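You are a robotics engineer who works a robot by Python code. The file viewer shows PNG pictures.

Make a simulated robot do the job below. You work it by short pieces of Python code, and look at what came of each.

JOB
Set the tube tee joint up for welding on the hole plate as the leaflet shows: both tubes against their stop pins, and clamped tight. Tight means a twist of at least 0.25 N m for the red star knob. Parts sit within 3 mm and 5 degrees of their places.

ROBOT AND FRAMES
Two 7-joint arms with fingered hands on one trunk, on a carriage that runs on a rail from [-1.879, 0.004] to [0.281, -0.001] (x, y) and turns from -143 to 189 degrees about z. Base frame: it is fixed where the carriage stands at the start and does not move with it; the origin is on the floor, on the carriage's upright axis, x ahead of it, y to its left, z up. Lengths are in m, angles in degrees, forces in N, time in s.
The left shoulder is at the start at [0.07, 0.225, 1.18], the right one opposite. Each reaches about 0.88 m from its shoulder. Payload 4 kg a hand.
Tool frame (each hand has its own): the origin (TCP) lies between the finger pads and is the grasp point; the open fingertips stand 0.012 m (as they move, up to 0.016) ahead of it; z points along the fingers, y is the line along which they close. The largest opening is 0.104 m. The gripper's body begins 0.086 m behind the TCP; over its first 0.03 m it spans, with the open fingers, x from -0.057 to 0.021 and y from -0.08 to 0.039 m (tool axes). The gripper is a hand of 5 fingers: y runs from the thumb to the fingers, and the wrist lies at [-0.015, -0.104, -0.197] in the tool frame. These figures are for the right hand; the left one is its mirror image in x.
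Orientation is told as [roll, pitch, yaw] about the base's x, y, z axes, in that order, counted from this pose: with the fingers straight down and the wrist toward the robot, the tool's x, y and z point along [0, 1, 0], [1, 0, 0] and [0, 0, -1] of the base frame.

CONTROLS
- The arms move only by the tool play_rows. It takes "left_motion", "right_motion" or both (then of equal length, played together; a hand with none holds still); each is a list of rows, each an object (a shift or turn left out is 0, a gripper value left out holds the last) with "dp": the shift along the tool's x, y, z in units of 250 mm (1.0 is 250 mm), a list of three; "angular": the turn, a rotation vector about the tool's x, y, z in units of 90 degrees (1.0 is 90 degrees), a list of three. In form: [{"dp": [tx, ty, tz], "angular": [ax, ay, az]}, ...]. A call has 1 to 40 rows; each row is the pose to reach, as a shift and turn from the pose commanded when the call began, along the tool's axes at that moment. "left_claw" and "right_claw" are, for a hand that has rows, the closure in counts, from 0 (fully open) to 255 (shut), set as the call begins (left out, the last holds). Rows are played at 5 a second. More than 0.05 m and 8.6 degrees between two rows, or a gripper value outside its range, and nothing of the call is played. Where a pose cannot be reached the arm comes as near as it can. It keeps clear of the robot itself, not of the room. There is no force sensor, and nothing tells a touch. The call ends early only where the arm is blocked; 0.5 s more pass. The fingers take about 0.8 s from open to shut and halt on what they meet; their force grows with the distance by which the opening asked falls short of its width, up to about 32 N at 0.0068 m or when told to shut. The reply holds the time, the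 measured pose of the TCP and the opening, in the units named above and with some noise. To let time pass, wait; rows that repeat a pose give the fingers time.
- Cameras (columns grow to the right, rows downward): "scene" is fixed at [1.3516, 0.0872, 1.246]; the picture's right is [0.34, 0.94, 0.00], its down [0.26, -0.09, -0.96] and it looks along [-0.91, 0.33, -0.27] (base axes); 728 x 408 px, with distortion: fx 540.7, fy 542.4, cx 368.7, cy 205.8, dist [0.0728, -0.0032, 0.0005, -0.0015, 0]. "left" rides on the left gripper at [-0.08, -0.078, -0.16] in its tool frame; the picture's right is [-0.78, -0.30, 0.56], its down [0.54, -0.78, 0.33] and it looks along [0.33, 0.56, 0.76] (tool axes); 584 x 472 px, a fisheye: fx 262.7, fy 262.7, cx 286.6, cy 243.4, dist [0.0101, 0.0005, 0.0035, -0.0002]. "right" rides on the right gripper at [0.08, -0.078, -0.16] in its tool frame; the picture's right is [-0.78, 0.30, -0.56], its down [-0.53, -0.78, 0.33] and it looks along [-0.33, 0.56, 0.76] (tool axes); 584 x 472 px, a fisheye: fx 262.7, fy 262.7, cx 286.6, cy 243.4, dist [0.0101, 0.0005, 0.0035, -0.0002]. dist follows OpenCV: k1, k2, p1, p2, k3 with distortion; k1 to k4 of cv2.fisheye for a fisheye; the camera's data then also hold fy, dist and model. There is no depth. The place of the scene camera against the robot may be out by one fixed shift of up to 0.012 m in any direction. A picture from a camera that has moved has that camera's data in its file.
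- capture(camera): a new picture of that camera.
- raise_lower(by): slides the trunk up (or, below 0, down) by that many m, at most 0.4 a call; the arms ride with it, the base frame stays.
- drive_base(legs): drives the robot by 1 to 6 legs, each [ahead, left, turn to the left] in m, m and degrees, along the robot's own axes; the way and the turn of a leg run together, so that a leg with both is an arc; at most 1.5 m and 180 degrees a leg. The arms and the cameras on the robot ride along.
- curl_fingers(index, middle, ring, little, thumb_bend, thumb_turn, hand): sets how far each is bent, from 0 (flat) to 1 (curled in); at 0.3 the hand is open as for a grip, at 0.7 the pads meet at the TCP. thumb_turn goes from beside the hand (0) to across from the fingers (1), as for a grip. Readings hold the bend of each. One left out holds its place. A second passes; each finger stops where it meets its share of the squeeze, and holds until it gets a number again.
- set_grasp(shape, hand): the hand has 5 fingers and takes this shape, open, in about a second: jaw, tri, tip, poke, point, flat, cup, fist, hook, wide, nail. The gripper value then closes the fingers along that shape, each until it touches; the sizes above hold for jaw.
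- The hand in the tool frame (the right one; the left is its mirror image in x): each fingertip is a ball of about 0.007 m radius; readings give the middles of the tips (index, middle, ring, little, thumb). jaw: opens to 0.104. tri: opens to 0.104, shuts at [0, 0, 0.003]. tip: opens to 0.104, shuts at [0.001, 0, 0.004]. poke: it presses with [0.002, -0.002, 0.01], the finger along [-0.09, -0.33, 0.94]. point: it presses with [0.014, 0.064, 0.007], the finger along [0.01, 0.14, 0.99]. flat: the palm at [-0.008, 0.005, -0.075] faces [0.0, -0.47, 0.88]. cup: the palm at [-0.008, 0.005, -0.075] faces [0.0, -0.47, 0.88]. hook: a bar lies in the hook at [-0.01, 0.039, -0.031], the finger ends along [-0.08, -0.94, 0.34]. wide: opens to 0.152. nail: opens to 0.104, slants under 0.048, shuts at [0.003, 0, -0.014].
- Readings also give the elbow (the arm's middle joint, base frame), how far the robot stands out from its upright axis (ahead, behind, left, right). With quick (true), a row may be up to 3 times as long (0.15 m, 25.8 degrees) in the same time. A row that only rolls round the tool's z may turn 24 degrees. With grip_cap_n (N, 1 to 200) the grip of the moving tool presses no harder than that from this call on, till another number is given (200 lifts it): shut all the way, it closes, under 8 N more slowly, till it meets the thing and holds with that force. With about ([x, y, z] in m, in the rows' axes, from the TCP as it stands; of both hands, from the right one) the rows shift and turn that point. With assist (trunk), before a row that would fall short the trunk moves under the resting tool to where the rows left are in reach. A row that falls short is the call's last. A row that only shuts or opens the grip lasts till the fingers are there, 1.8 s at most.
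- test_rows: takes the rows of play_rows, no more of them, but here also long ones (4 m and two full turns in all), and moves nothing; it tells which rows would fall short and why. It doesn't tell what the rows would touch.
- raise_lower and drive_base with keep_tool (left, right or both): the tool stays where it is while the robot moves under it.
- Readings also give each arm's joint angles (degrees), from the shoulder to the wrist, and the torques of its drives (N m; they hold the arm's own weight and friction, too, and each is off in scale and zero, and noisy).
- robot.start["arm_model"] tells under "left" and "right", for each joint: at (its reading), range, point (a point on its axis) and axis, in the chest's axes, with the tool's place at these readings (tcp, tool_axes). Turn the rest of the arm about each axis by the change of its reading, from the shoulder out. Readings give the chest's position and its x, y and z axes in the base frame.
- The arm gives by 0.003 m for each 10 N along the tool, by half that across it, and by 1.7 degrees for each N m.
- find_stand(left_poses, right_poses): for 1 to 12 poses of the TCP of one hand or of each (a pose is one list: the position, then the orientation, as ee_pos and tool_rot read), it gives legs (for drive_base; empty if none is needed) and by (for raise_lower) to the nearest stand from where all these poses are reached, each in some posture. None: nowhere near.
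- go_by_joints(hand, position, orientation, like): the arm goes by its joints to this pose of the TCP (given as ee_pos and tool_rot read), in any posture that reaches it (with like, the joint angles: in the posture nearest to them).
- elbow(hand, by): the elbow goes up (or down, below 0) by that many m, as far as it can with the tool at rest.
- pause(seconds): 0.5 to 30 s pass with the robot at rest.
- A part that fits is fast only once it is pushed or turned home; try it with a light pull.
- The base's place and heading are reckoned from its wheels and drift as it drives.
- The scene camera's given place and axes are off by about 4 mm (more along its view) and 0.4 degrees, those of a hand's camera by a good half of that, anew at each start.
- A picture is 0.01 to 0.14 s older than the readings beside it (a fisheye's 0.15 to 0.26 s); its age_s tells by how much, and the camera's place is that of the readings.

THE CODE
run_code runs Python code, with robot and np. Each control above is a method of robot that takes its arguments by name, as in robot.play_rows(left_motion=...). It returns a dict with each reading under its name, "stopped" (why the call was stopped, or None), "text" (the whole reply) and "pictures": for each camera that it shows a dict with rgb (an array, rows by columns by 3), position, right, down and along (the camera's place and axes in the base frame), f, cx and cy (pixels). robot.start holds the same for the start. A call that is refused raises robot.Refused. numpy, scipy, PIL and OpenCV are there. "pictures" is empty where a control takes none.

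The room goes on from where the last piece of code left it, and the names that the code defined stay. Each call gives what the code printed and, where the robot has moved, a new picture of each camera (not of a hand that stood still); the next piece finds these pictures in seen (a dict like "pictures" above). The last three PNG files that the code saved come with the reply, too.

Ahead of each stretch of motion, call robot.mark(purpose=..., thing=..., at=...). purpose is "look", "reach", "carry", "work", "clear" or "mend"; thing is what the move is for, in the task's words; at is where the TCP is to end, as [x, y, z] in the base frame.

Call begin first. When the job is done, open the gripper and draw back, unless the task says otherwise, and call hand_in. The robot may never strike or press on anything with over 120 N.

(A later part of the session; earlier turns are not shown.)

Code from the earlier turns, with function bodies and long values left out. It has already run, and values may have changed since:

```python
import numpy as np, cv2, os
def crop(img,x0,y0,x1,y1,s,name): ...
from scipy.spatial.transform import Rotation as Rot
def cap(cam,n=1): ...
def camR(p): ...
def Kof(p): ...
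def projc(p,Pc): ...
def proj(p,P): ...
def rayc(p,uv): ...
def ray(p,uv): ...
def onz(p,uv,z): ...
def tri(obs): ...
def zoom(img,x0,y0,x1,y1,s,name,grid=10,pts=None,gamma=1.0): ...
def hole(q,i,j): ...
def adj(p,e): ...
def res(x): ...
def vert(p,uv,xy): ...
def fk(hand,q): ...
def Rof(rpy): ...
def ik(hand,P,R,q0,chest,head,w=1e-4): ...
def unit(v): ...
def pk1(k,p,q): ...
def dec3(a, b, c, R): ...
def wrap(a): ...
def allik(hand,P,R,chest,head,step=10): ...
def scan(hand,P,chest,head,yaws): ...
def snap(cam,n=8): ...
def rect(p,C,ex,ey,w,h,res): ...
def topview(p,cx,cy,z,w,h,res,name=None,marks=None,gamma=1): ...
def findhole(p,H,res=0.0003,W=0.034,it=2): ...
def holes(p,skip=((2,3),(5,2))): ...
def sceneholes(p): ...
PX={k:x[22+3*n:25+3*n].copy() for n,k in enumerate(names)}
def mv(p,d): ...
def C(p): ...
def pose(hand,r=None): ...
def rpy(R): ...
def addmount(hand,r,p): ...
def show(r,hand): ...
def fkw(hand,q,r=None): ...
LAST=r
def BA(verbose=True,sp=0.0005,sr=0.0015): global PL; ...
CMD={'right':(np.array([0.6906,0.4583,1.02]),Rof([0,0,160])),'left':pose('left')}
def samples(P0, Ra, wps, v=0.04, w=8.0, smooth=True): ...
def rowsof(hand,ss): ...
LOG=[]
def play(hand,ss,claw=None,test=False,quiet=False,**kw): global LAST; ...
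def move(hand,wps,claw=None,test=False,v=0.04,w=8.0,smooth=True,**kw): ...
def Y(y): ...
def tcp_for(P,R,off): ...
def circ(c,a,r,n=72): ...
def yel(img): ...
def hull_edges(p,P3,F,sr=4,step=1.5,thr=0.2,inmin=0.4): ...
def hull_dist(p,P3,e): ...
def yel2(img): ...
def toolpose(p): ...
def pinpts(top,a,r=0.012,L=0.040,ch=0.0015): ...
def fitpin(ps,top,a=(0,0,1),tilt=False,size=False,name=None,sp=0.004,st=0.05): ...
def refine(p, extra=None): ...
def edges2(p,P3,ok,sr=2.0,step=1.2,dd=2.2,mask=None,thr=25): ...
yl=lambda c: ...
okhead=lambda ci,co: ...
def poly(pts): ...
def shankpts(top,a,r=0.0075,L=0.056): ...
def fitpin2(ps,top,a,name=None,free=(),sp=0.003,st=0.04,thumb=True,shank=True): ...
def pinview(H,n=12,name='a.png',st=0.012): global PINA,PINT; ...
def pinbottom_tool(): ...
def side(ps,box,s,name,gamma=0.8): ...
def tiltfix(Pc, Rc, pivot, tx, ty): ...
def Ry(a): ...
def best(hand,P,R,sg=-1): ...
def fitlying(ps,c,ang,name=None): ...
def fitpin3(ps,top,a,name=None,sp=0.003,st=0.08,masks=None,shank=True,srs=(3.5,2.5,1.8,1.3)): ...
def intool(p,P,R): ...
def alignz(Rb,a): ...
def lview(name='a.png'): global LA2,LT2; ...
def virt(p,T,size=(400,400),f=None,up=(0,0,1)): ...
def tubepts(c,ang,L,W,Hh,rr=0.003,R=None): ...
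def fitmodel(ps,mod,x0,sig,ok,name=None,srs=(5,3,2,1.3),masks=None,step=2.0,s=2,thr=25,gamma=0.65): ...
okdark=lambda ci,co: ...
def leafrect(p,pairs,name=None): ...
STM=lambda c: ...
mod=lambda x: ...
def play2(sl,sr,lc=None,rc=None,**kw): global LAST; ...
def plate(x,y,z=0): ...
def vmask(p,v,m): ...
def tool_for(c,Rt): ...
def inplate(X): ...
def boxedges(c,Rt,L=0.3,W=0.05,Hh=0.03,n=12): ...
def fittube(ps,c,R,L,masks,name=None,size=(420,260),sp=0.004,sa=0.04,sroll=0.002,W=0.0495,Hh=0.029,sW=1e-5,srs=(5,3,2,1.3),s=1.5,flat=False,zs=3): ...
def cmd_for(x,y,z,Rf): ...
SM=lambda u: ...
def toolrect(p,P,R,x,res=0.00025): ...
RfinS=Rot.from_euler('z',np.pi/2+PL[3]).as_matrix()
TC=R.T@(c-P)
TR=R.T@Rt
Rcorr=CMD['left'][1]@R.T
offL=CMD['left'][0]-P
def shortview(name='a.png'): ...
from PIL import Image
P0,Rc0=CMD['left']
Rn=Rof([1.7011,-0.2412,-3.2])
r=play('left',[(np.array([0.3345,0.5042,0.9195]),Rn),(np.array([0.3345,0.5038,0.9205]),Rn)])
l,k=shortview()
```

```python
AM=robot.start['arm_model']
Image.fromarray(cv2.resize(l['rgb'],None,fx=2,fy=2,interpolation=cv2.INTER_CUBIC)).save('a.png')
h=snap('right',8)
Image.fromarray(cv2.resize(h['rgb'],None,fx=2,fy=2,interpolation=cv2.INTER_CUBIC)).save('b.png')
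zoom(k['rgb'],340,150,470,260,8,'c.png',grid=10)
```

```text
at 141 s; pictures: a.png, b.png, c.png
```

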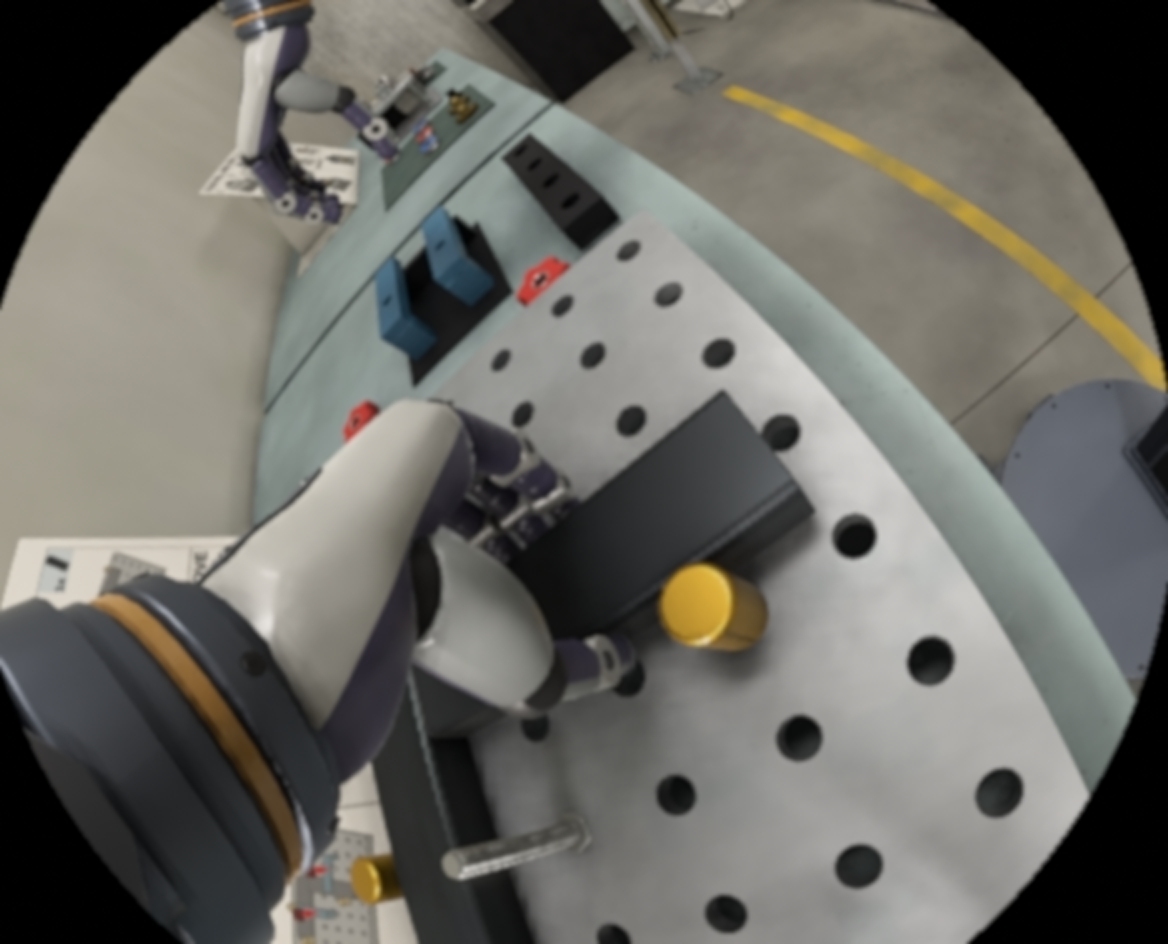

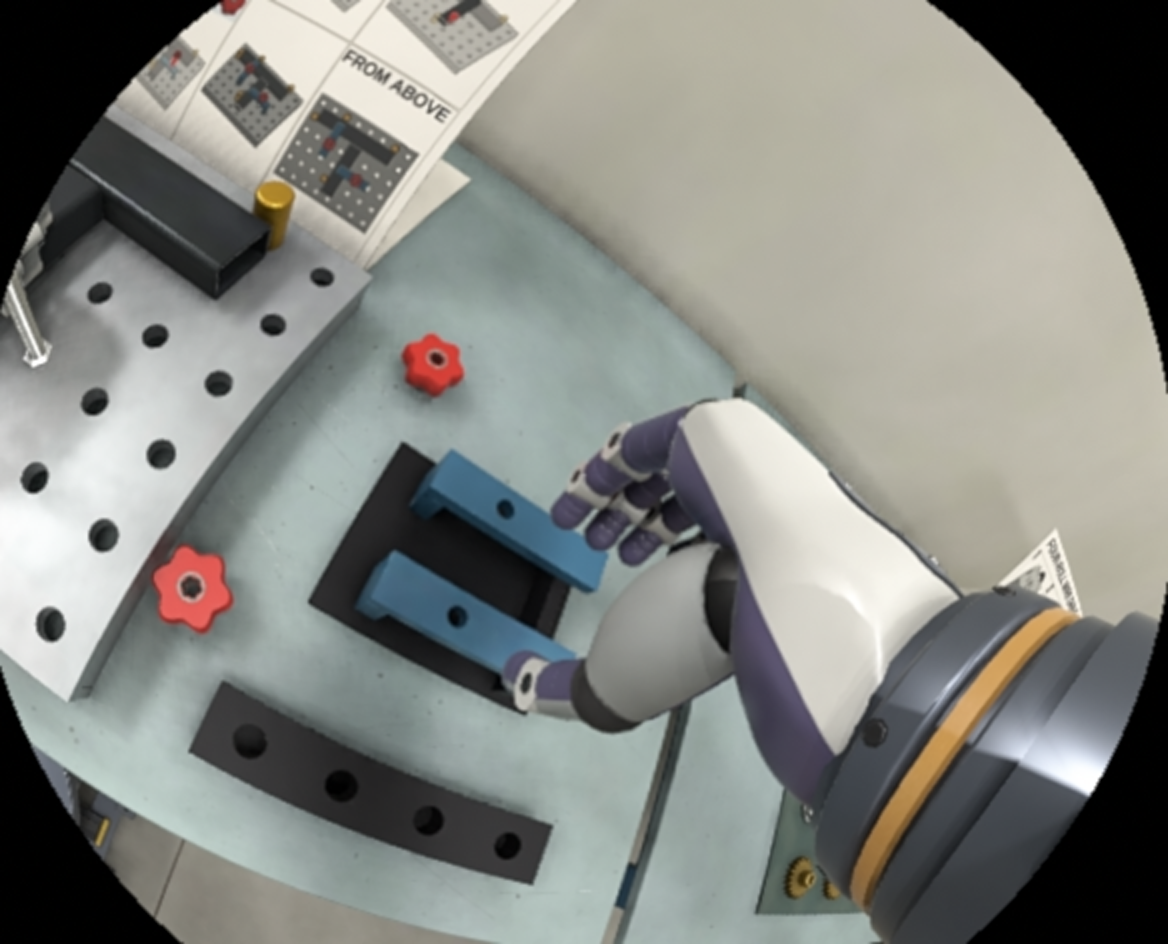

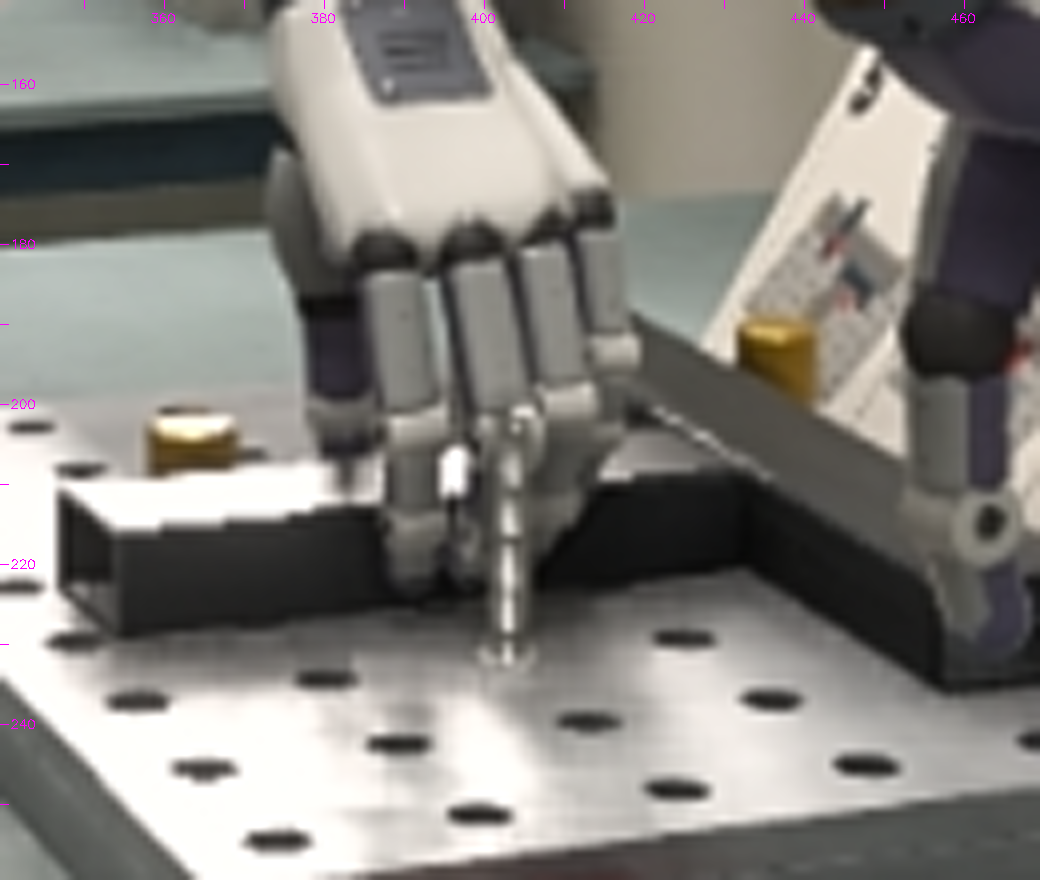

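```python
def jac(hand,r):
    m=AM[hand]; q=np.array(r[hand+'_joint angles']); at=np.array(m['at']); ax=[unit(a) for a in m['axis']]; pt=np.array(m['point'],float)
    Rr=np.eye(3); t=np.zeros(3); A=[];Pp=[]
    for i in range(7):
        a=Rr@ax[i]; p=Rr@pt[i]+t; A.append(a); Pp.append(p)
        Ri=Rot.from_rotvec(a*np.radians(q[i]-at[i])).as_matrix(); t=Ri@(t-p)+p; Rr=Ri@Rr
    tcp=Rr@np.array(m['tcp'])+t
    Rc=np.array(r['chest axes']).T
    return np.array([np.r_[Rc@np.cross(a,tcp-p),Rc@a] for a,p in zip(A,Pp)]).T
L6=[x for x in LOG if x[0]=='left'][-5:]
base=np.array(L6[1][2]['left_joint torques'])
for h_,c,r in L6:
    J=jac('left',r); d=np.array(r['left_joint torques'])-base
    wt=np.array([1,1,1,1,3,3,5.])
    w=np.linalg.lstsq(J.T*wt[:,None],d*wt,rcond=None)[0]
    print(c[0],'force by hand',w[:3].round(1),'moment',w[3:].round(2),'res',(J.T@w-d).round(2))
print(J.round(2))
```

```text
[0.3372 0.5021 0.9652] force by hand [-3.5  1.   3.9] moment [-0.23 -0.41  0.05] res [-0.16 -0.04  0.22 -0.   -0.02 -0.02 -0.  ]
[0.3323 0.5066 0.9148] force by hand [0. 0. 0.] moment [0. 0. 0.] res [0. 0. 0. 0. 0. 0. 0.]
[0.3337 0.5069 0.9153] force by hand [-1.2  0.2 -0.3] moment [-0.04 -0.56 -0.57] res [ 0.1   0.02 -0.14  0.    0.01  0.01  0.  ]
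[0.3337 0.5032 0.9172] force by hand [-0.  -5.4  1.8] moment [ 0.1  -0.12 -0.31] res [ 0.02  0.   -0.02  0.    0.    0.    0.  ]
[0.3345 0.5038 0.9205] force by hand [4.3 1.3 5.6] moment [-0.76  0.37 -0.85] res [-0.06 -0.01  0.09 -0.   -0.01 -0.01 -0.  ]
[[ 0.03 -0.54  0.11  0.2   0.07  0.18  0.01]
 [ 0.36  0.3   0.24 -0.31 -0.18  0.1  -0.04]
 [ 0.44 -0.15  0.38  0.19  0.05  0.09  0.01]
 [ 1.    0.04  0.24  0.18 -0.93  0.36 -0.61]
 [-0.07  0.49 -0.85 -0.43 -0.38 -0.89 -0.  ]
 [ 0.    0.87  0.47 -0.88 -0.01  0.27  0.8 ]]
at 141 s; pictures: none, as the robot has not moved
```

```python
robot.mark(purpose='carry',thing='short tube',at=[0.3345,0.5042,0.9235])
r=play('left',[(np.array([0.3345,0.5042,0.922]),Rn),(np.array([0.3345,0.5042,0.9235]),Rn),(np.array([0.3345,0.5042,0.9235]),Rn)])
print(r['left_joint torques'])
l,k=shortview()
```

```text
t 141.6 stop None pos [0.3332, 0.5056, 0.919] rot [1.5, -0.3, -2.1] w 0.0357
  q [60.8, 17.5, -77.1, 84.6, 78.0, -56.3, -29.4] tau [20.91, -6.01, 12.39, 7.43, 1.13, 1.9, -0.47] elbow [-0.0648, 0.3795, 1.1223] chest z 1.279
  bend [0.53, 0.54, 0.55, 0.59, 0.55, 1.0] tips [[-0.0058, 0.0288, 0.0043], [0.0113, 0.028, 0.0043], [0.027, 0.0272, 0.0019], [0.0429, 0.0239, -0.0118], [-0.0006, -0.0296, 0.0026]]
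  err mm [-1.3  1.4 -4.5] deg [-0.2  -0.05  1.1 ] rows 3
[20.91, -6.01, 12.39, 7.43, 1.13, 1.9, -0.47]
(12, np.float64(7.93)) (array([ 0.1, -0.3, -0.1,  0. , -0.9, -1.6]), np.float64(0.09))
[0.333  0.5055 0.9178] [ 1.4582 -0.2176 -2.157 ] [0.3345 0.5042 0.9235]
[186.0427  97.2027  15.1433] [-0.0401  2.0825  1.3054] in tool [ 0.0039 -0.0003  0.0063]
end [183.9937 187.12    11.8729]
end [188.0917   7.2855  18.4137]
at 142 s; pictures: scene, a.png
```

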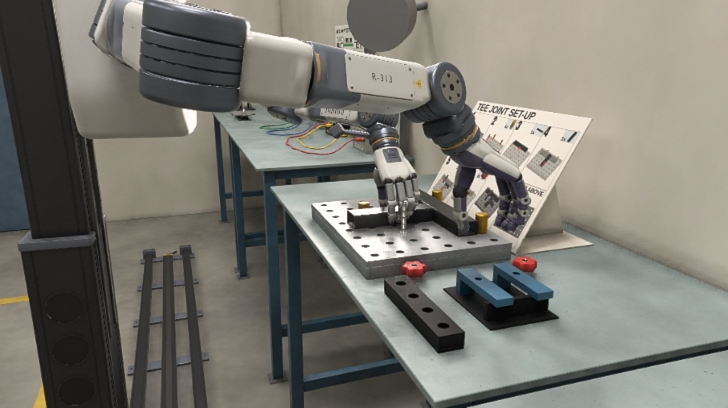

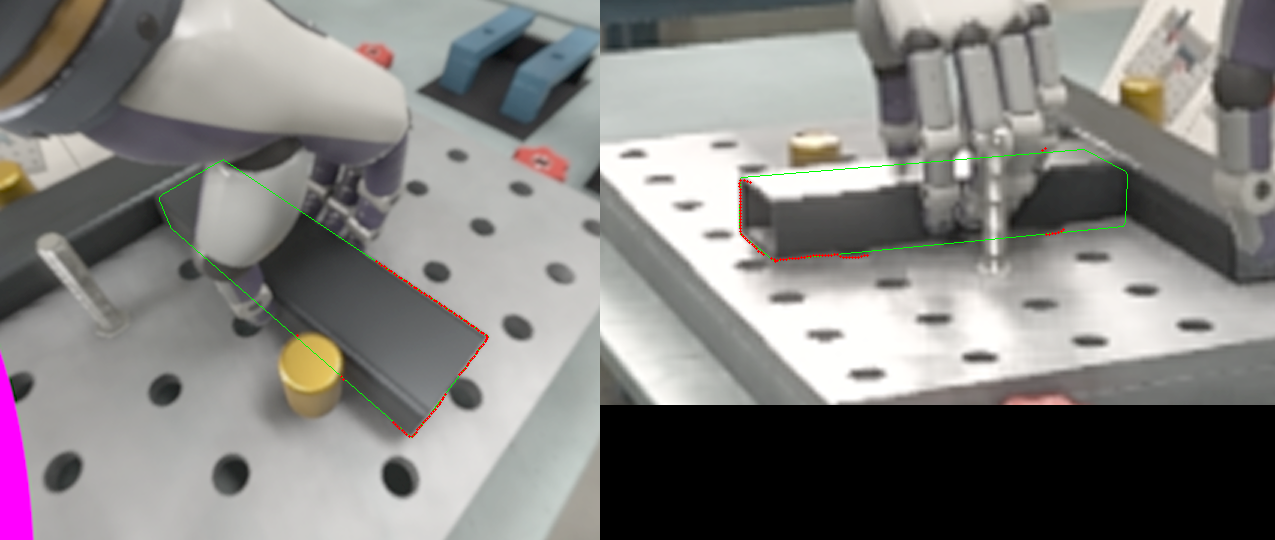

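```python
h=snap('right',16); addmount('right',LAST,h); print(holes(h),refine(h))
T=plate(0.235,0.105,0.045)
v1=virt(C(h),T,(200,200),f=600); v2=virt(C(k),T,(200,200),f=2200); v3=virt(C(l),T,(200,200),f=400)
ims=[]
for v in (v1,v2,v3):
    im=cv2.resize(v['rgb'],None,fx=2.5,fy=2.5,interpolation=cv2.INTER_CUBIC); im=(255*(im/255.)**0.8).astype(np.uint8)
    for z in (0,0.0655):
        uv=proj(v,circ(plate(0.25,0.1,z),[0,0,1],0.004)); cv2.polylines(im,[np.round((uv+.5)*2.5).astype(np.int32)],True,(0,255,0),1)
    ims.append(im)
Image.fromarray(np.hstack(ims)).save('a.png')
print(inplate(C(h)['position']),inplate(C(k)['position']))
```

```text
(9, np.float64(7.95)) (array([-0.4, -0.1, -0.6, -1.4,  0.3,  0.3]), np.float64(0.06))
[447.8027  33.6993 264.9173] [1213.6541 -325.1412  354.423 ]
at 142 s; pictures: a.png
```

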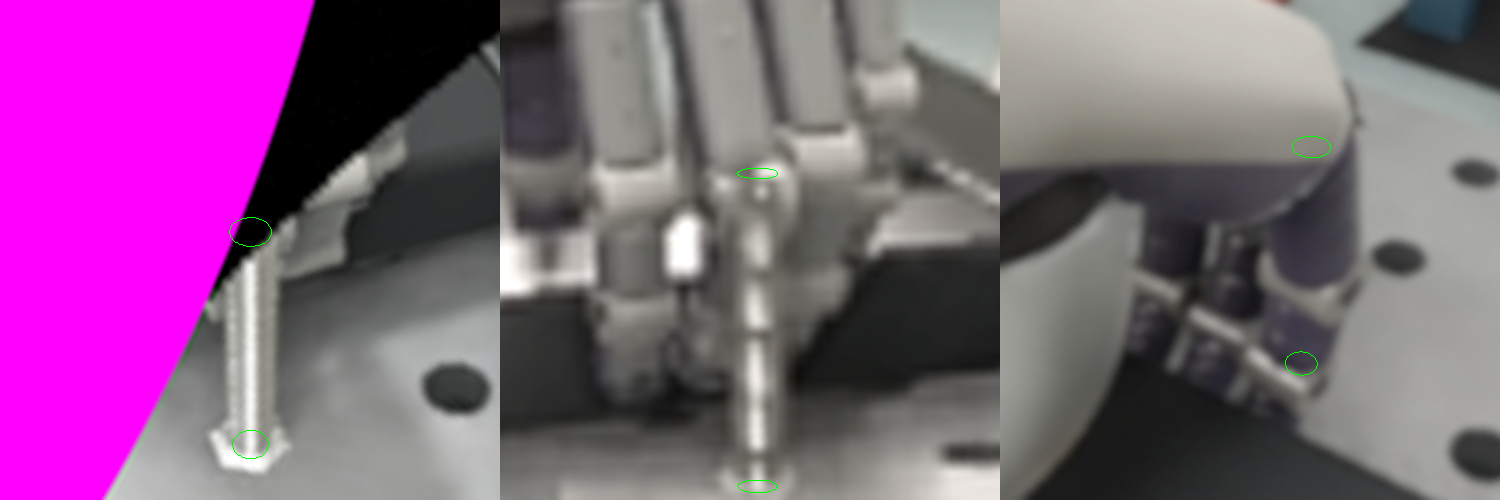

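```python
U=lambda x,y,i:np.array([(x-500*i+.5)/2.5-.5,(y+.5)/2.5-.5])
for nm,obs in dict(ringPIP=[(v1,U(342,178,0)),(v2,U(828,152,1))],littlePIP=[(v1,U(385,150,0)),(v2,U(888,88,1))],indexPIP=[(v3,U(1335,285,2)),(v2,U(632,185,1))]).items():
    X=tri(obs); print(nm,inplate(X[0] if isinstance(X,tuple) else X), X[1] if isinstance(X,tuple) else '')
# right hand's own fingers at nearly the same bend: silhouettes from the left camera
Pr,Rr=toolpose(h); print(Pr,rpy(Rr))
print(np.array(Rr.T@(C(l)['position']-Pr)))
T=Pr+Rr@np.array([0,0.01,-0.04])
v4=virt(C(l),T,(300,300),f=900); v5=virt(C(k),T,(300,300),f=1500)
ims=[]
for v in (v4,v5):
    im=cv2.resize(v['rgb'],None,fx=2.5,fy=2.5,interpolation=cv2.INTER_CUBIC); im=(255*(im/255.)**0.8).astype(np.uint8)
    for yy,col in ((0.032,(0,255,0)),(0.045,(255,255,0)),(0.05,(255,128,0)),(0.055,(255,0,0)),(0.06,(255,0,255))):
        uv=proj(v,np.array([Pr+Rr@np.array([0.006,yy,z]) for z in np.linspace(0.004,-0.08,8)])); cv2.polylines(im,[np.round((uv+.5)*2.5).astype(np.int32)],False,col,1)
    ims.append(im)
Image.fromarray(np.hstack(ims)).save('a.png')
```

```text
ringPIP [240.0751 121.4843  64.8386] [array([-2.6, -0.3]), array([2.6, 0.1])]
littlePIP [252.4465 126.7587  80.5971] [array([1.4, 0.1]), array([-1.3, -0. ])]
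indexPIP [226.1324  80.5915  57.2318] [array([-3.4, -4.9]), array([-4.5,  3.4])]
[0.6753 0.5216 0.9985] [-0.1658  0.1788 90.2292]
[ 0.4278 -0.098  -0.0828]
at 142 s; pictures: a.png
```

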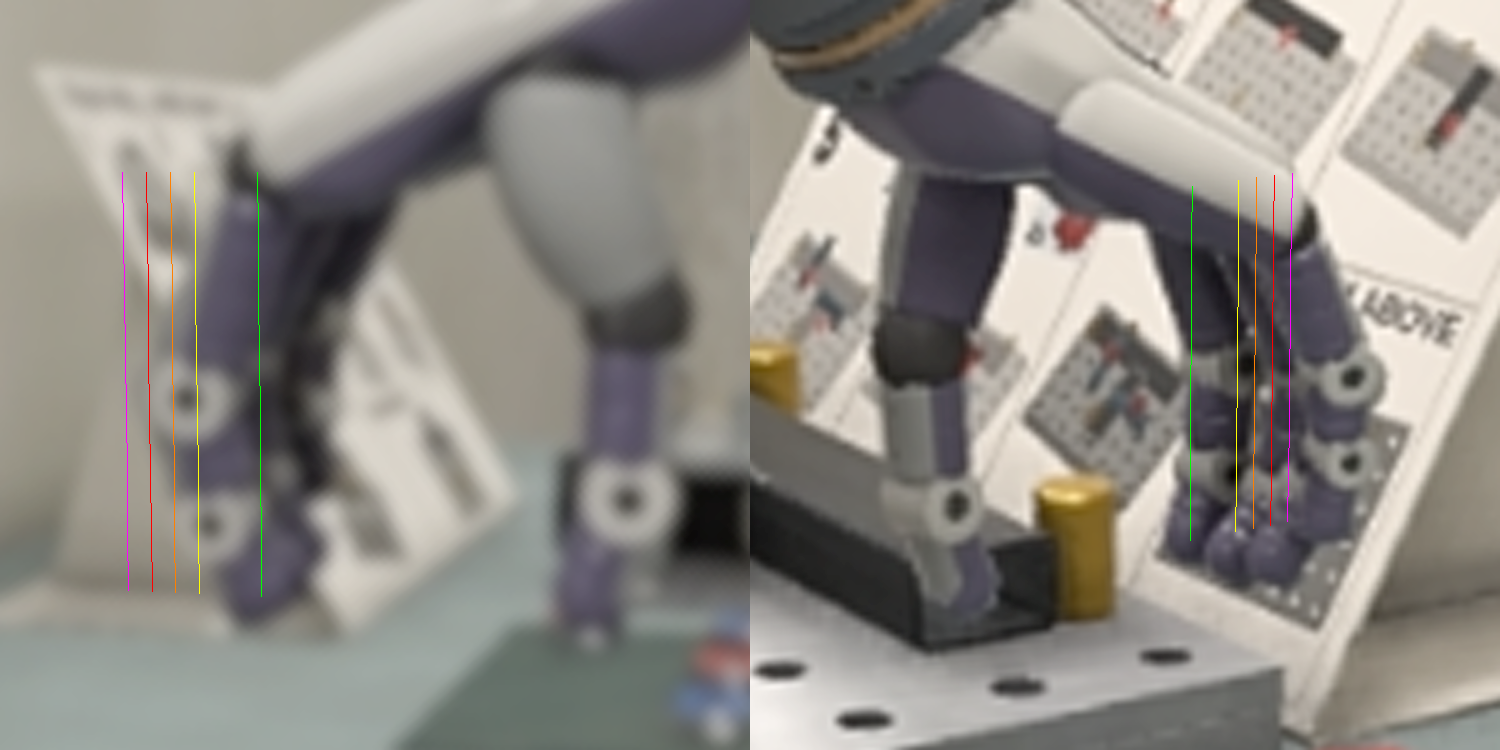

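```python
robot.mark(purpose='mend',thing='short tube',at=[0.332,0.5052,0.9175])
Rn=Rof([1.7011,-0.2412,-2.0])
Pn=np.array([0.3318,0.5052,0.9160])
r=play('left',[(np.array([0.3325,0.505,0.919]),Rn),(Pn,Rn)],quiet=True)
piv=Pn+np.array([0.008,0,-0.0035])
def lean(a):
    Rr=Rot.from_rotvec([0,-np.radians(a),0]).as_matrix(); return (piv+Rr@(Pn-piv)+np.array([0,0,0.001*a/8]),Rr@Rn)
r=play('left',[lean(a) for a in (3,6,8,8)],claw=134)
print(CMD['left'][0])
l,k=shortview()
```

```text
err mm [ 1.4 -0.7  1.7] deg [-0.22 -0.65  0.6 ] rows 2
t 144.1 stop None pos [0.3317, 0.5059, 0.9147] rot [2.0, -8.2, -2.1] w 0.05
  q [56.2, 20.7, -73.8, 86.1, 81.3, -50.3, -35.9] tau [15.65, -1.66, 8.02, 3.51, 0.07, 0.67, -0.22] elbow [-0.0824, 0.3652, 1.1008] chest z 1.2799
  bend [0.5, 0.51, 0.51, 0.51, 0.51, 1.0] tips [[-0.0058, 0.0322, 0.0037], [0.0099, 0.0318, 0.0045], [0.0271, 0.0328, 0.0001], [0.0427, 0.0337, -0.0119], [0.0007, -0.0326, 0.0026]]
  err mm [ 0.3  0.7 -1.2] deg [ 0.02  0.04 -0.08] rows 4
[0.3314 0.5052 0.9159]
(10, np.float64(7.92)) (array([ 0.4, -0.3,  1.1,  0.1, -0.5, -0.5]), np.float64(0.12))
[0.3321 0.5045 0.9154] [ 2.0975 -8.2088 -1.9887] [0.3314 0.5052 0.9159]
[186.2196  97.0903  14.607 ] [-0.0574 -0.0586  1.4229] in tool [0.0049 0.0002 0.0046]
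end [183.9848 187.0625  14.6991]
end [188.4544   7.1181  14.5149]
at 144 s; pictures: scene, left, a.png
```

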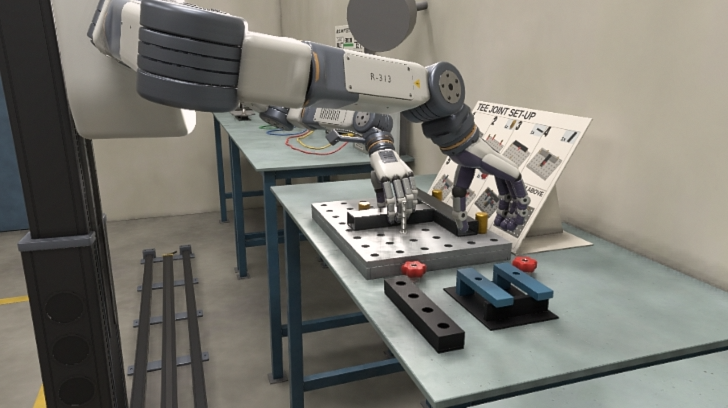

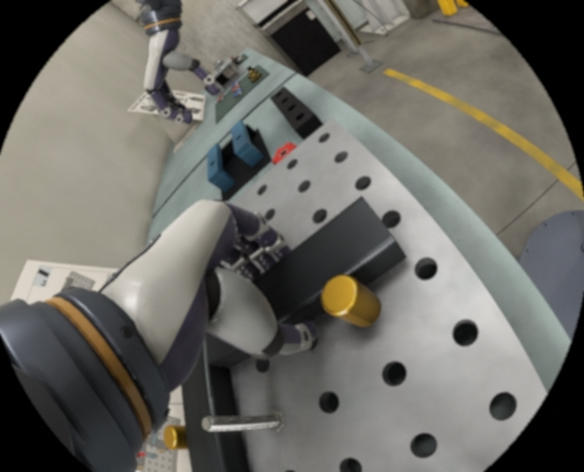

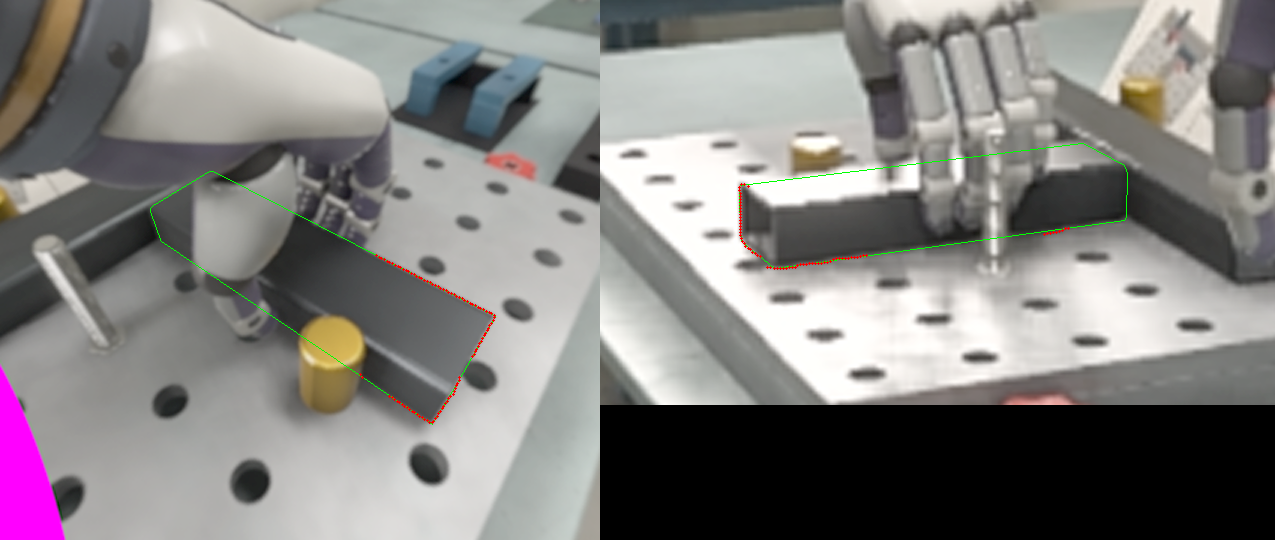

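```python
robot.mark(purpose='mend',thing='short tube',at=[0.3328,0.5052,0.916])
r=robot.curl_fingers(index=0.7,middle=0.7,thumb_bend=0.7,hand='left'); LAST=r; show(r,'left')
l,k=shortview()
```

```text
t 145.1 stop None pos [0.3309, 0.5047, 0.9166] rot [2.1, -8.1, -1.8] w 0.0456
  q [56.4, 20.9, -73.8, 86.3, 81.2, -50.5, -35.6] tau [14.06, -2.09, 6.86, 3.64, 0.02, 1.06, -0.19] elbow [-0.0836, 0.3674, 1.1065] chest z 1.2796
  bend [0.48, 0.47, 0.5, 0.51, 0.67, 1.0] tips [[-0.0062, 0.034, 0.0058], [0.0143, 0.0323, 0.0113], [0.0279, 0.0338, 0.0001], [0.0427, 0.0337, -0.0119], [0.0001, -0.0264, 0.0057]]
(10, np.float64(7.97)) (array([ 1.2, -0.5,  0.1, -0.5, -0.4,  1. ]), np.float64(0.12))
[0.3306 0.5047 0.917 ] [ 2.1499 -8.1159 -1.9718] [0.3314 0.5052 0.9159]
[188.6181  97.1147  14.2674] [-0.0652  0.1288  1.6366] in tool [0.0047 0.0038 0.0071]
end [186.0477 187.0778  14.0651]
end [191.1885   7.1517  14.4697]
at 145 s; pictures: scene, left, a.png
```

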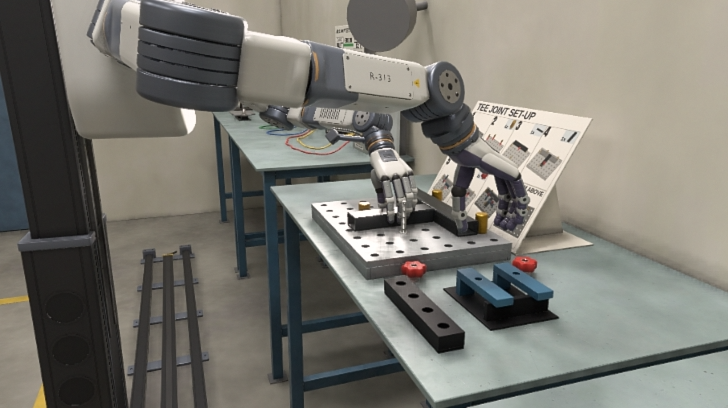

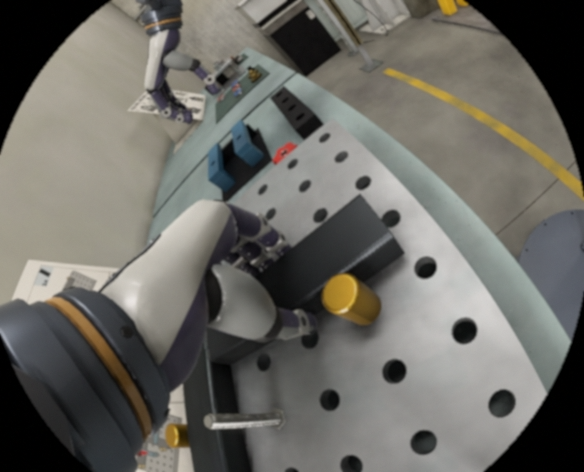

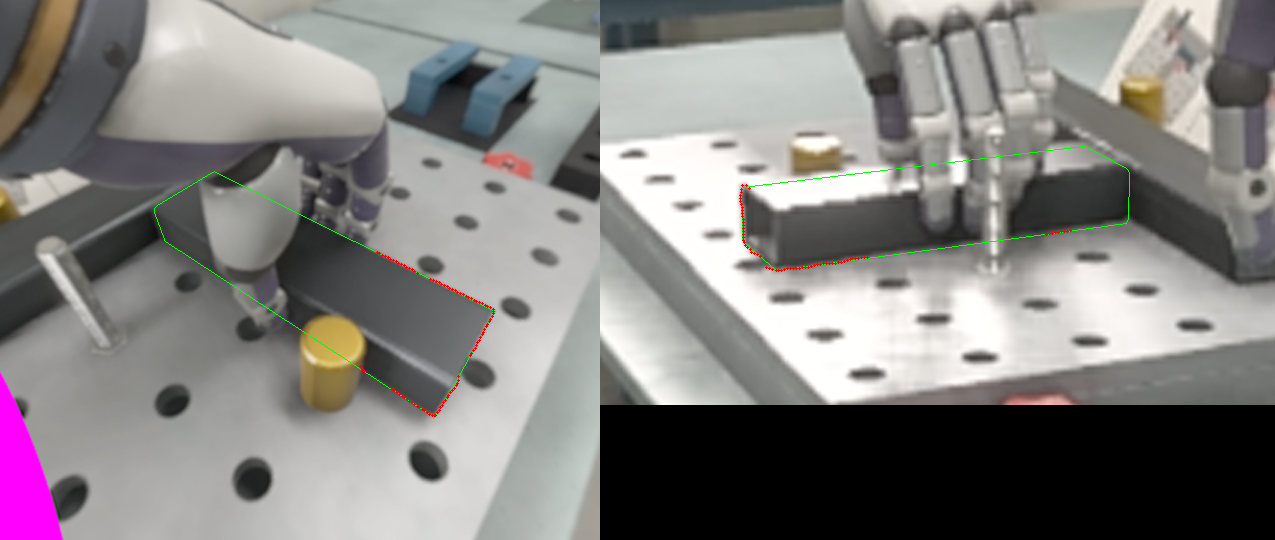

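```python
robot.mark(purpose='carry',thing='short tube',at=[0.3285,0.506,0.918])
Pa,Ra_=CMD['left']
def adjL(dx,dy,dz,dyaw):
    Rr=Rot.from_euler('z',dyaw,degrees=True).as_matrix(); c=plate(0.1886,0.097,0.015)
    return (c+Rr@(Pa-c)+np.array([dx,dy,dz])/1000,Rr@Ra_)
r=play('left',[adjL(-1.2,-0.7,2.5,-1.0),adjL(-2.0,-0.7,2.8,-2.0),adjL(-2.8,0.2,2.5,-2.0),adjL(-2.8,0.8,2.0,-2.0)])
l,k=shortview()
```

```text
t 146.3 stop None pos [0.3285, 0.5053, 0.9185] rot [1.9, -8.2, -4.0] w 0.0457
  q [56.6, 20.6, -73.3, 85.0, 83.9, -51.8, -39.4] tau [17.18, -1.32, 8.7, 3.76, 0.05, 1.07, -0.29] elbow [-0.079, 0.3667, 1.1061] chest z 1.2794
  bend [0.47, 0.47, 0.5, 0.51, 0.67, 1.0] tips [[-0.0065, 0.0347, 0.0062], [0.0143, 0.0323, 0.0113], [0.0279, 0.0338, 0.0001], [0.0427, 0.0337, -0.0119], [-0.0014, -0.0244, 0.005]]
  err mm [ 0.1 -0.8  0.6] deg [-0.08  0.04  0.01] rows 4
(10, np.float64(7.98)) (array([ 0.1, -0.3, -0.3, -0.5, -0.1,  0.5]), np.float64(0.08))
[0.3298 0.505  0.9175] [ 1.8429 -8.1509 -4.0714] [0.3284 0.5061 0.9179]
[188.4836  97.0213  14.4553] [-0.0848  0.0939  1.0262] in tool [0.0046 0.0042 0.0074]
end [186.8718 187.0068  14.3078]
end [190.0954   7.0359  14.6028]
at 146 s; pictures: scene, a.png
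```

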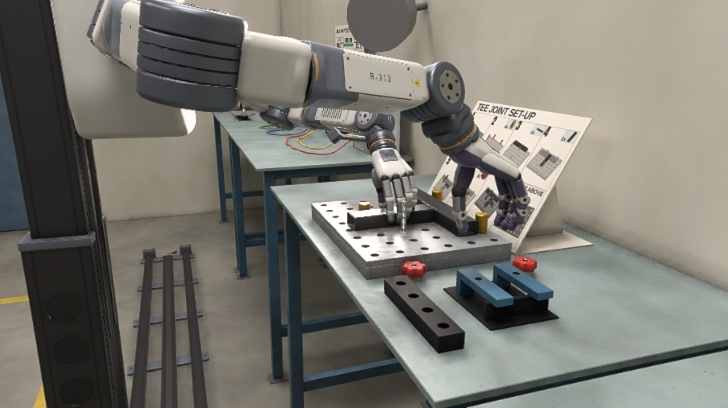

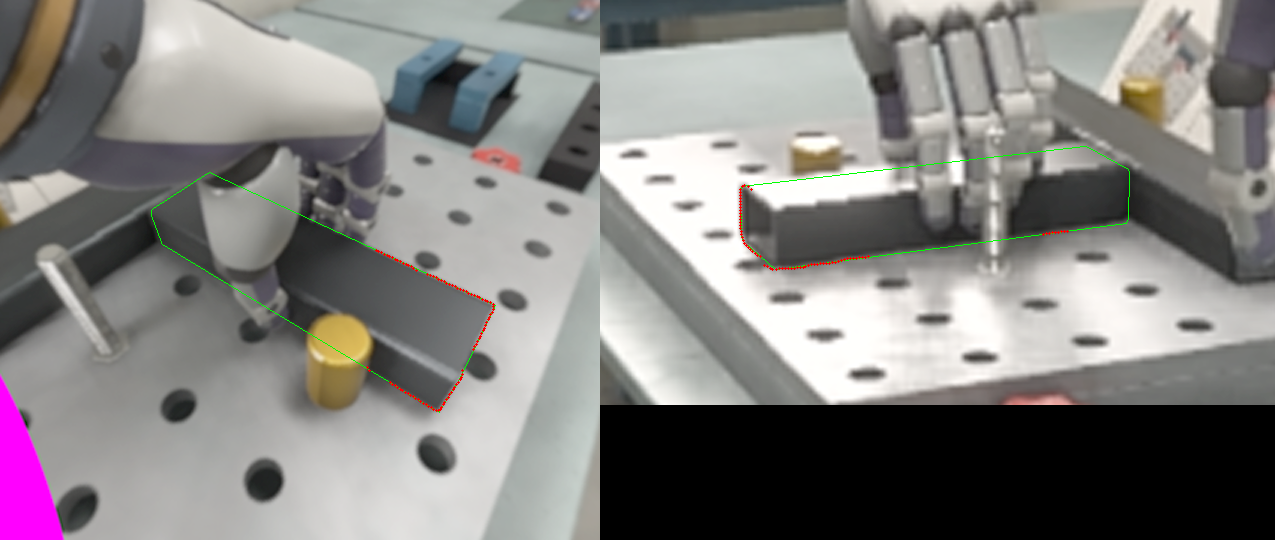

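```python
robot.mark(purpose='carry',thing='short tube',at=[0.3262,0.5072,0.918])
r=play('left',[adjL(-3.8,1.2,2.2,-2.9),adjL(-4.8,1.8,2.2,-3.6),adjL(-4.8,2.0,2.0,-3.6)])
l,k=shortview()
```

```text
t 147.1 stop None pos [0.3267, 0.506, 0.9173] rot [1.8, -8.0, -5.7] w 0.0457
  q [56.8, 20.3, -73.0, 84.0, 85.7, -52.9, -42.3] tau [17.43, -0.58, 8.9, 2.93, -0.13, 0.81, -0.37] elbow [-0.0802, 0.3682, 1.1033] chest z 1.2793
  bend [0.47, 0.47, 0.5, 0.51, 0.67, 1.0] tips [[-0.0057, 0.0364, 0.0066], [0.0143, 0.0323, 0.0113], [0.0279, 0.0338, 0.0001], [0.0427, 0.0337, -0.0119], [-0.0021, -0.0248, 0.0059]]
  err mm [ 0.4 -1.5 -0.6] deg [-0.16  0.25 -0.1 ] rows 3
(10, np.float64(7.98)) (array([ 0.5, -0.3,  0.2, -0.4, -0.5,  4.8]), np.float64(0.11))
[0.3282 0.5061 0.9174] [ 1.893  -8.0568 -5.499 ] [0.3263 0.5075 0.9179]
[187.5457  97.9511  14.3616] [-0.0977  0.154   0.0387] in tool [0.0046 0.0048 0.0075]
end [187.4849 187.9507  14.1197]
end [187.6065   7.9514  14.6035]
at 147 s; pictures: scene, a.png
```

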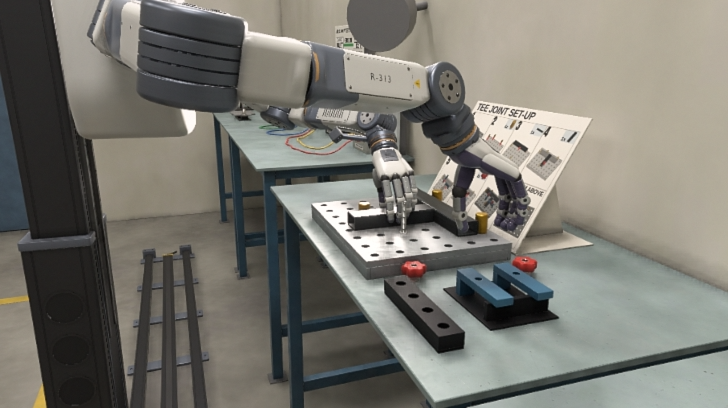

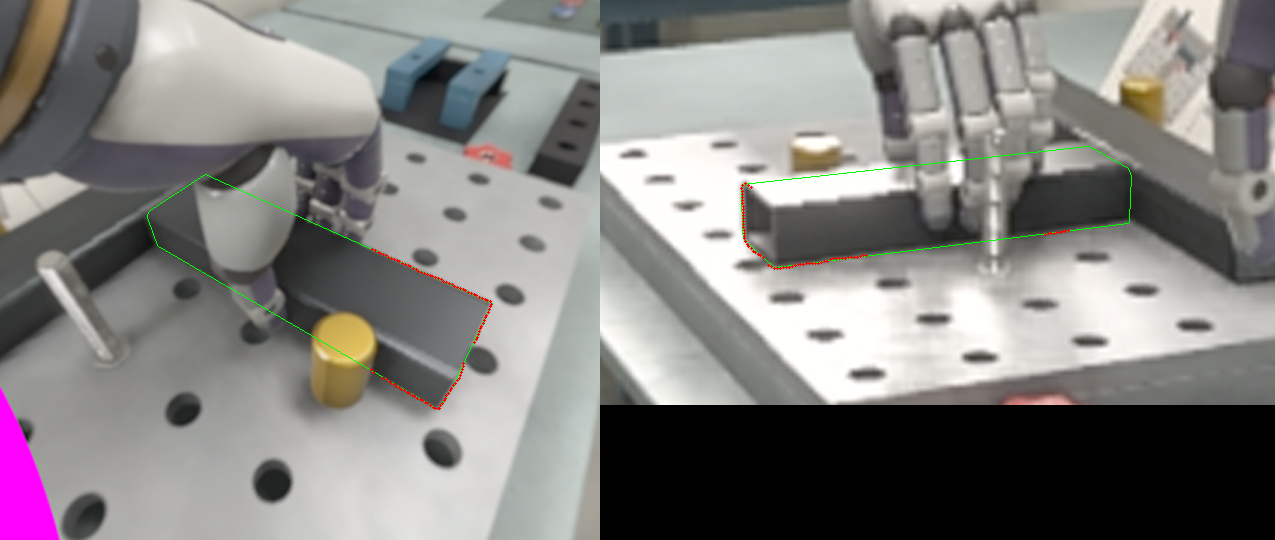

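```python
h=snap('right',24); addmount('right',LAST,h); print(holes(h),refine(h)); hc=h
im1=topview(C(h),0.69,0.556,0.9066,0.16,0.13,0.0002,'a.png',marks=[PX['cl1hole'],PX['cl2hole']],gamma=0.7)
print(toolpose(h)[0],rpy(toolpose(h)[1]))
# stud width from the left camera
S2=plate(0.1,0.15,0.0); cl=C(l); d=cl['position']-S2; d[2]=0; d=unit(d); ex=np.cross([0,0,1],d)
im,_,_=rect(cl,S2+[0,0,0.035],ex,[0,0,1],0.04,0.09,0.00012)
im=im.copy()
for mm in range(-10,11):
    x=int(im.shape[1]/2+mm/0.12); cv2.line(im,(x,0),(x,14 if mm%5==0 else 6),(255,0,0),1)
for mm in range(0,80,5):
    y=int(im.shape[0]/2-(mm-35)/0.12); cv2.line(im,(0,y),(10,y),(255,0,0),1); cv2.putText(im,str(mm),(12,y+4),0,0.4,(255,0,0),1)
Image.fromarray(im).save('b.png'); print(inplate(cl['position']))
```

```text
(10, np.float64(7.98)) (array([ 0.8, -0.3, -0.4, -1.2, -2.1, -1. ]), np.float64(0.08))
[0.6756 0.5205 0.9993] [-0.2806  0.1858 90.2684]
[ 70.1519  15.9401 170.0652]
at 147 s; pictures: a.png, b.png
```

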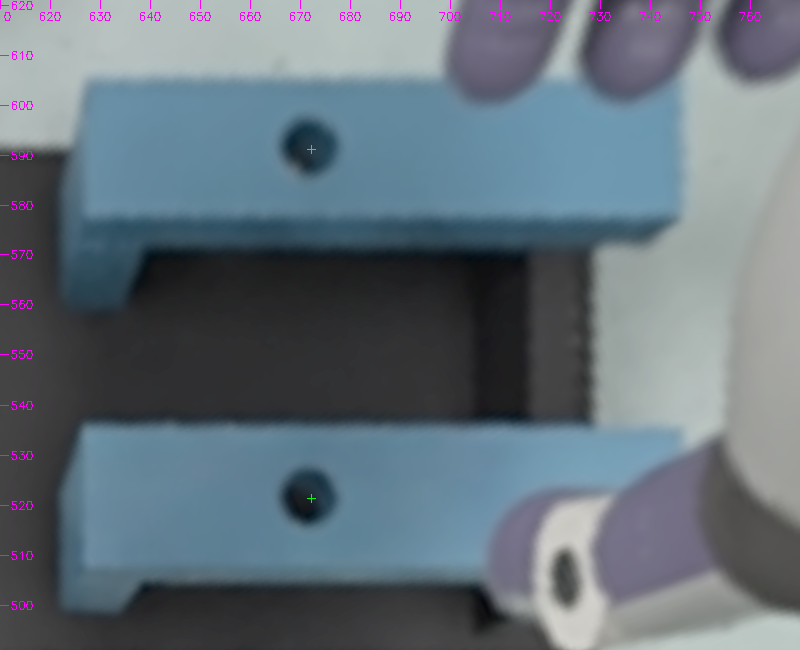

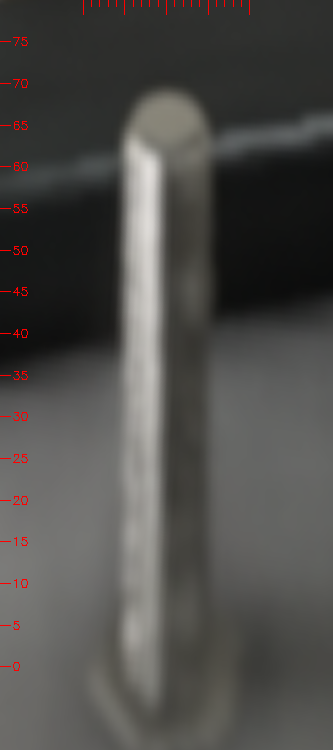

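```python
robot.mark(purpose='clear',thing='short tube',at=[0.325,0.506,1.0])
Pa,Ra_=CMD['left']
d=lambda x,y,z:(Pa+np.array([x,y,z])/1000,Ra_)
sl=[d(1.0,-0.8,0),d(3.2,-1.2,0.3),d(4.0,-1.2,0.5),d(4.0,-1.2,1.5)]
sl+=samples(*sl[-1],[d(2,-1.2,30),d(-4,-1.2,85)],v=0.022)
Pc1=np.array([0.685,0.5212,0.9045])
sr=samples(*CMD['right'],[(Pc1+[0,0,0.04],Y(90),0.018),(Pc1,Y(90),0.012)])
print(len(sl),len(sr))
r=play2(sl,sr,lc=112)
l,k=shortview('b.png')
h=snap('right',12); addmount('right',LAST,h); print(holes(h),refine(h)); Pt,Rt=toolpose(h); print(Pt,rpy(Rt))
Image.fromarray(cv2.resize(virt(C(h),Pc1,(300,260),f=450)['rgb'],None,fx=3,fy=3,interpolation=cv2.INTER_CUBIC)).save('a.png')
```

```text
10 9
t 149.6 stop None pos [0.3225, 0.5053, 1.0031] rot [2.1, -8.1, -5.6] w 0.0564
  q [63.7, 22.7, -70.2, 91.1, 87.8, -58.7, -34.4] tau [16.14, -1.65, 8.6, 2.64, 0.25, 0.8, -0.25] elbow [-0.0923, 0.3864, 1.1424] chest z 1.2796
  bend [0.48, 0.48, 0.47, 0.48, 0.5, 1.0] tips [[-0.006, 0.0364, 0.0043], [0.0108, 0.0366, 0.0038], [0.0287, 0.0374, 0.0002], [0.0428, 0.0384, -0.0119], [0.0003, -0.0367, 0.003]]
  err mm [ 0.2 -1.   0.2]
t 149.6 stop None pos [0.6852, 0.5214, 0.9041] rot [-0.2, 0.1, 90.3] w 0.0509
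  q [54.5, 73.1, -76.9, 94.4, 59.5, -35.9, 29.4] tau [14.89, 9.54, 9.32, 1.65, -0.24, 0.67, 0.25] elbow [0.7735, 0.1275, 1.2173] chest z 1.2796
  bend [0.51, 0.5, 0.51, 0.51, 0.5, 1.0] tips [[0.0061, 0.0319, 0.0042], [-0.0124, 0.0327, 0.004], [-0.027, 0.033, 0.0009], [-0.0434, 0.0352, -0.012], [0.0001, -0.0332, 0.0025]]
  err mm [ 0.2  0.2 -0.4]
(17, np.float64(7.79)) (array([-0. ,  0.5,  0.4,  1.4,  0.6, -0.5]), np.float64(0.08))
[0.3225 0.5062 1.0029] [ 2.13   -8.1265 -5.6808] [0.3223 0.5063 1.0029]
[185.0085 103.1142  12.9598] [0.1139 1.9126 7.6421] in tool [ 0.0068 -0.0049  0.094 ]
end [173.0465 192.2652   9.956 ]
end [196.9705  13.9633  15.9636]
(5, np.float64(8.11)) (array([ 0.3,  0.9, -0.6, -0.3, -1.1, -1.1]), np.float64(0.15))
[0.6862 0.5217 0.9039] [-0.3069  0.0719 90.2586]
at 150 s; pictures: scene, right, left, b.png, a.png
```

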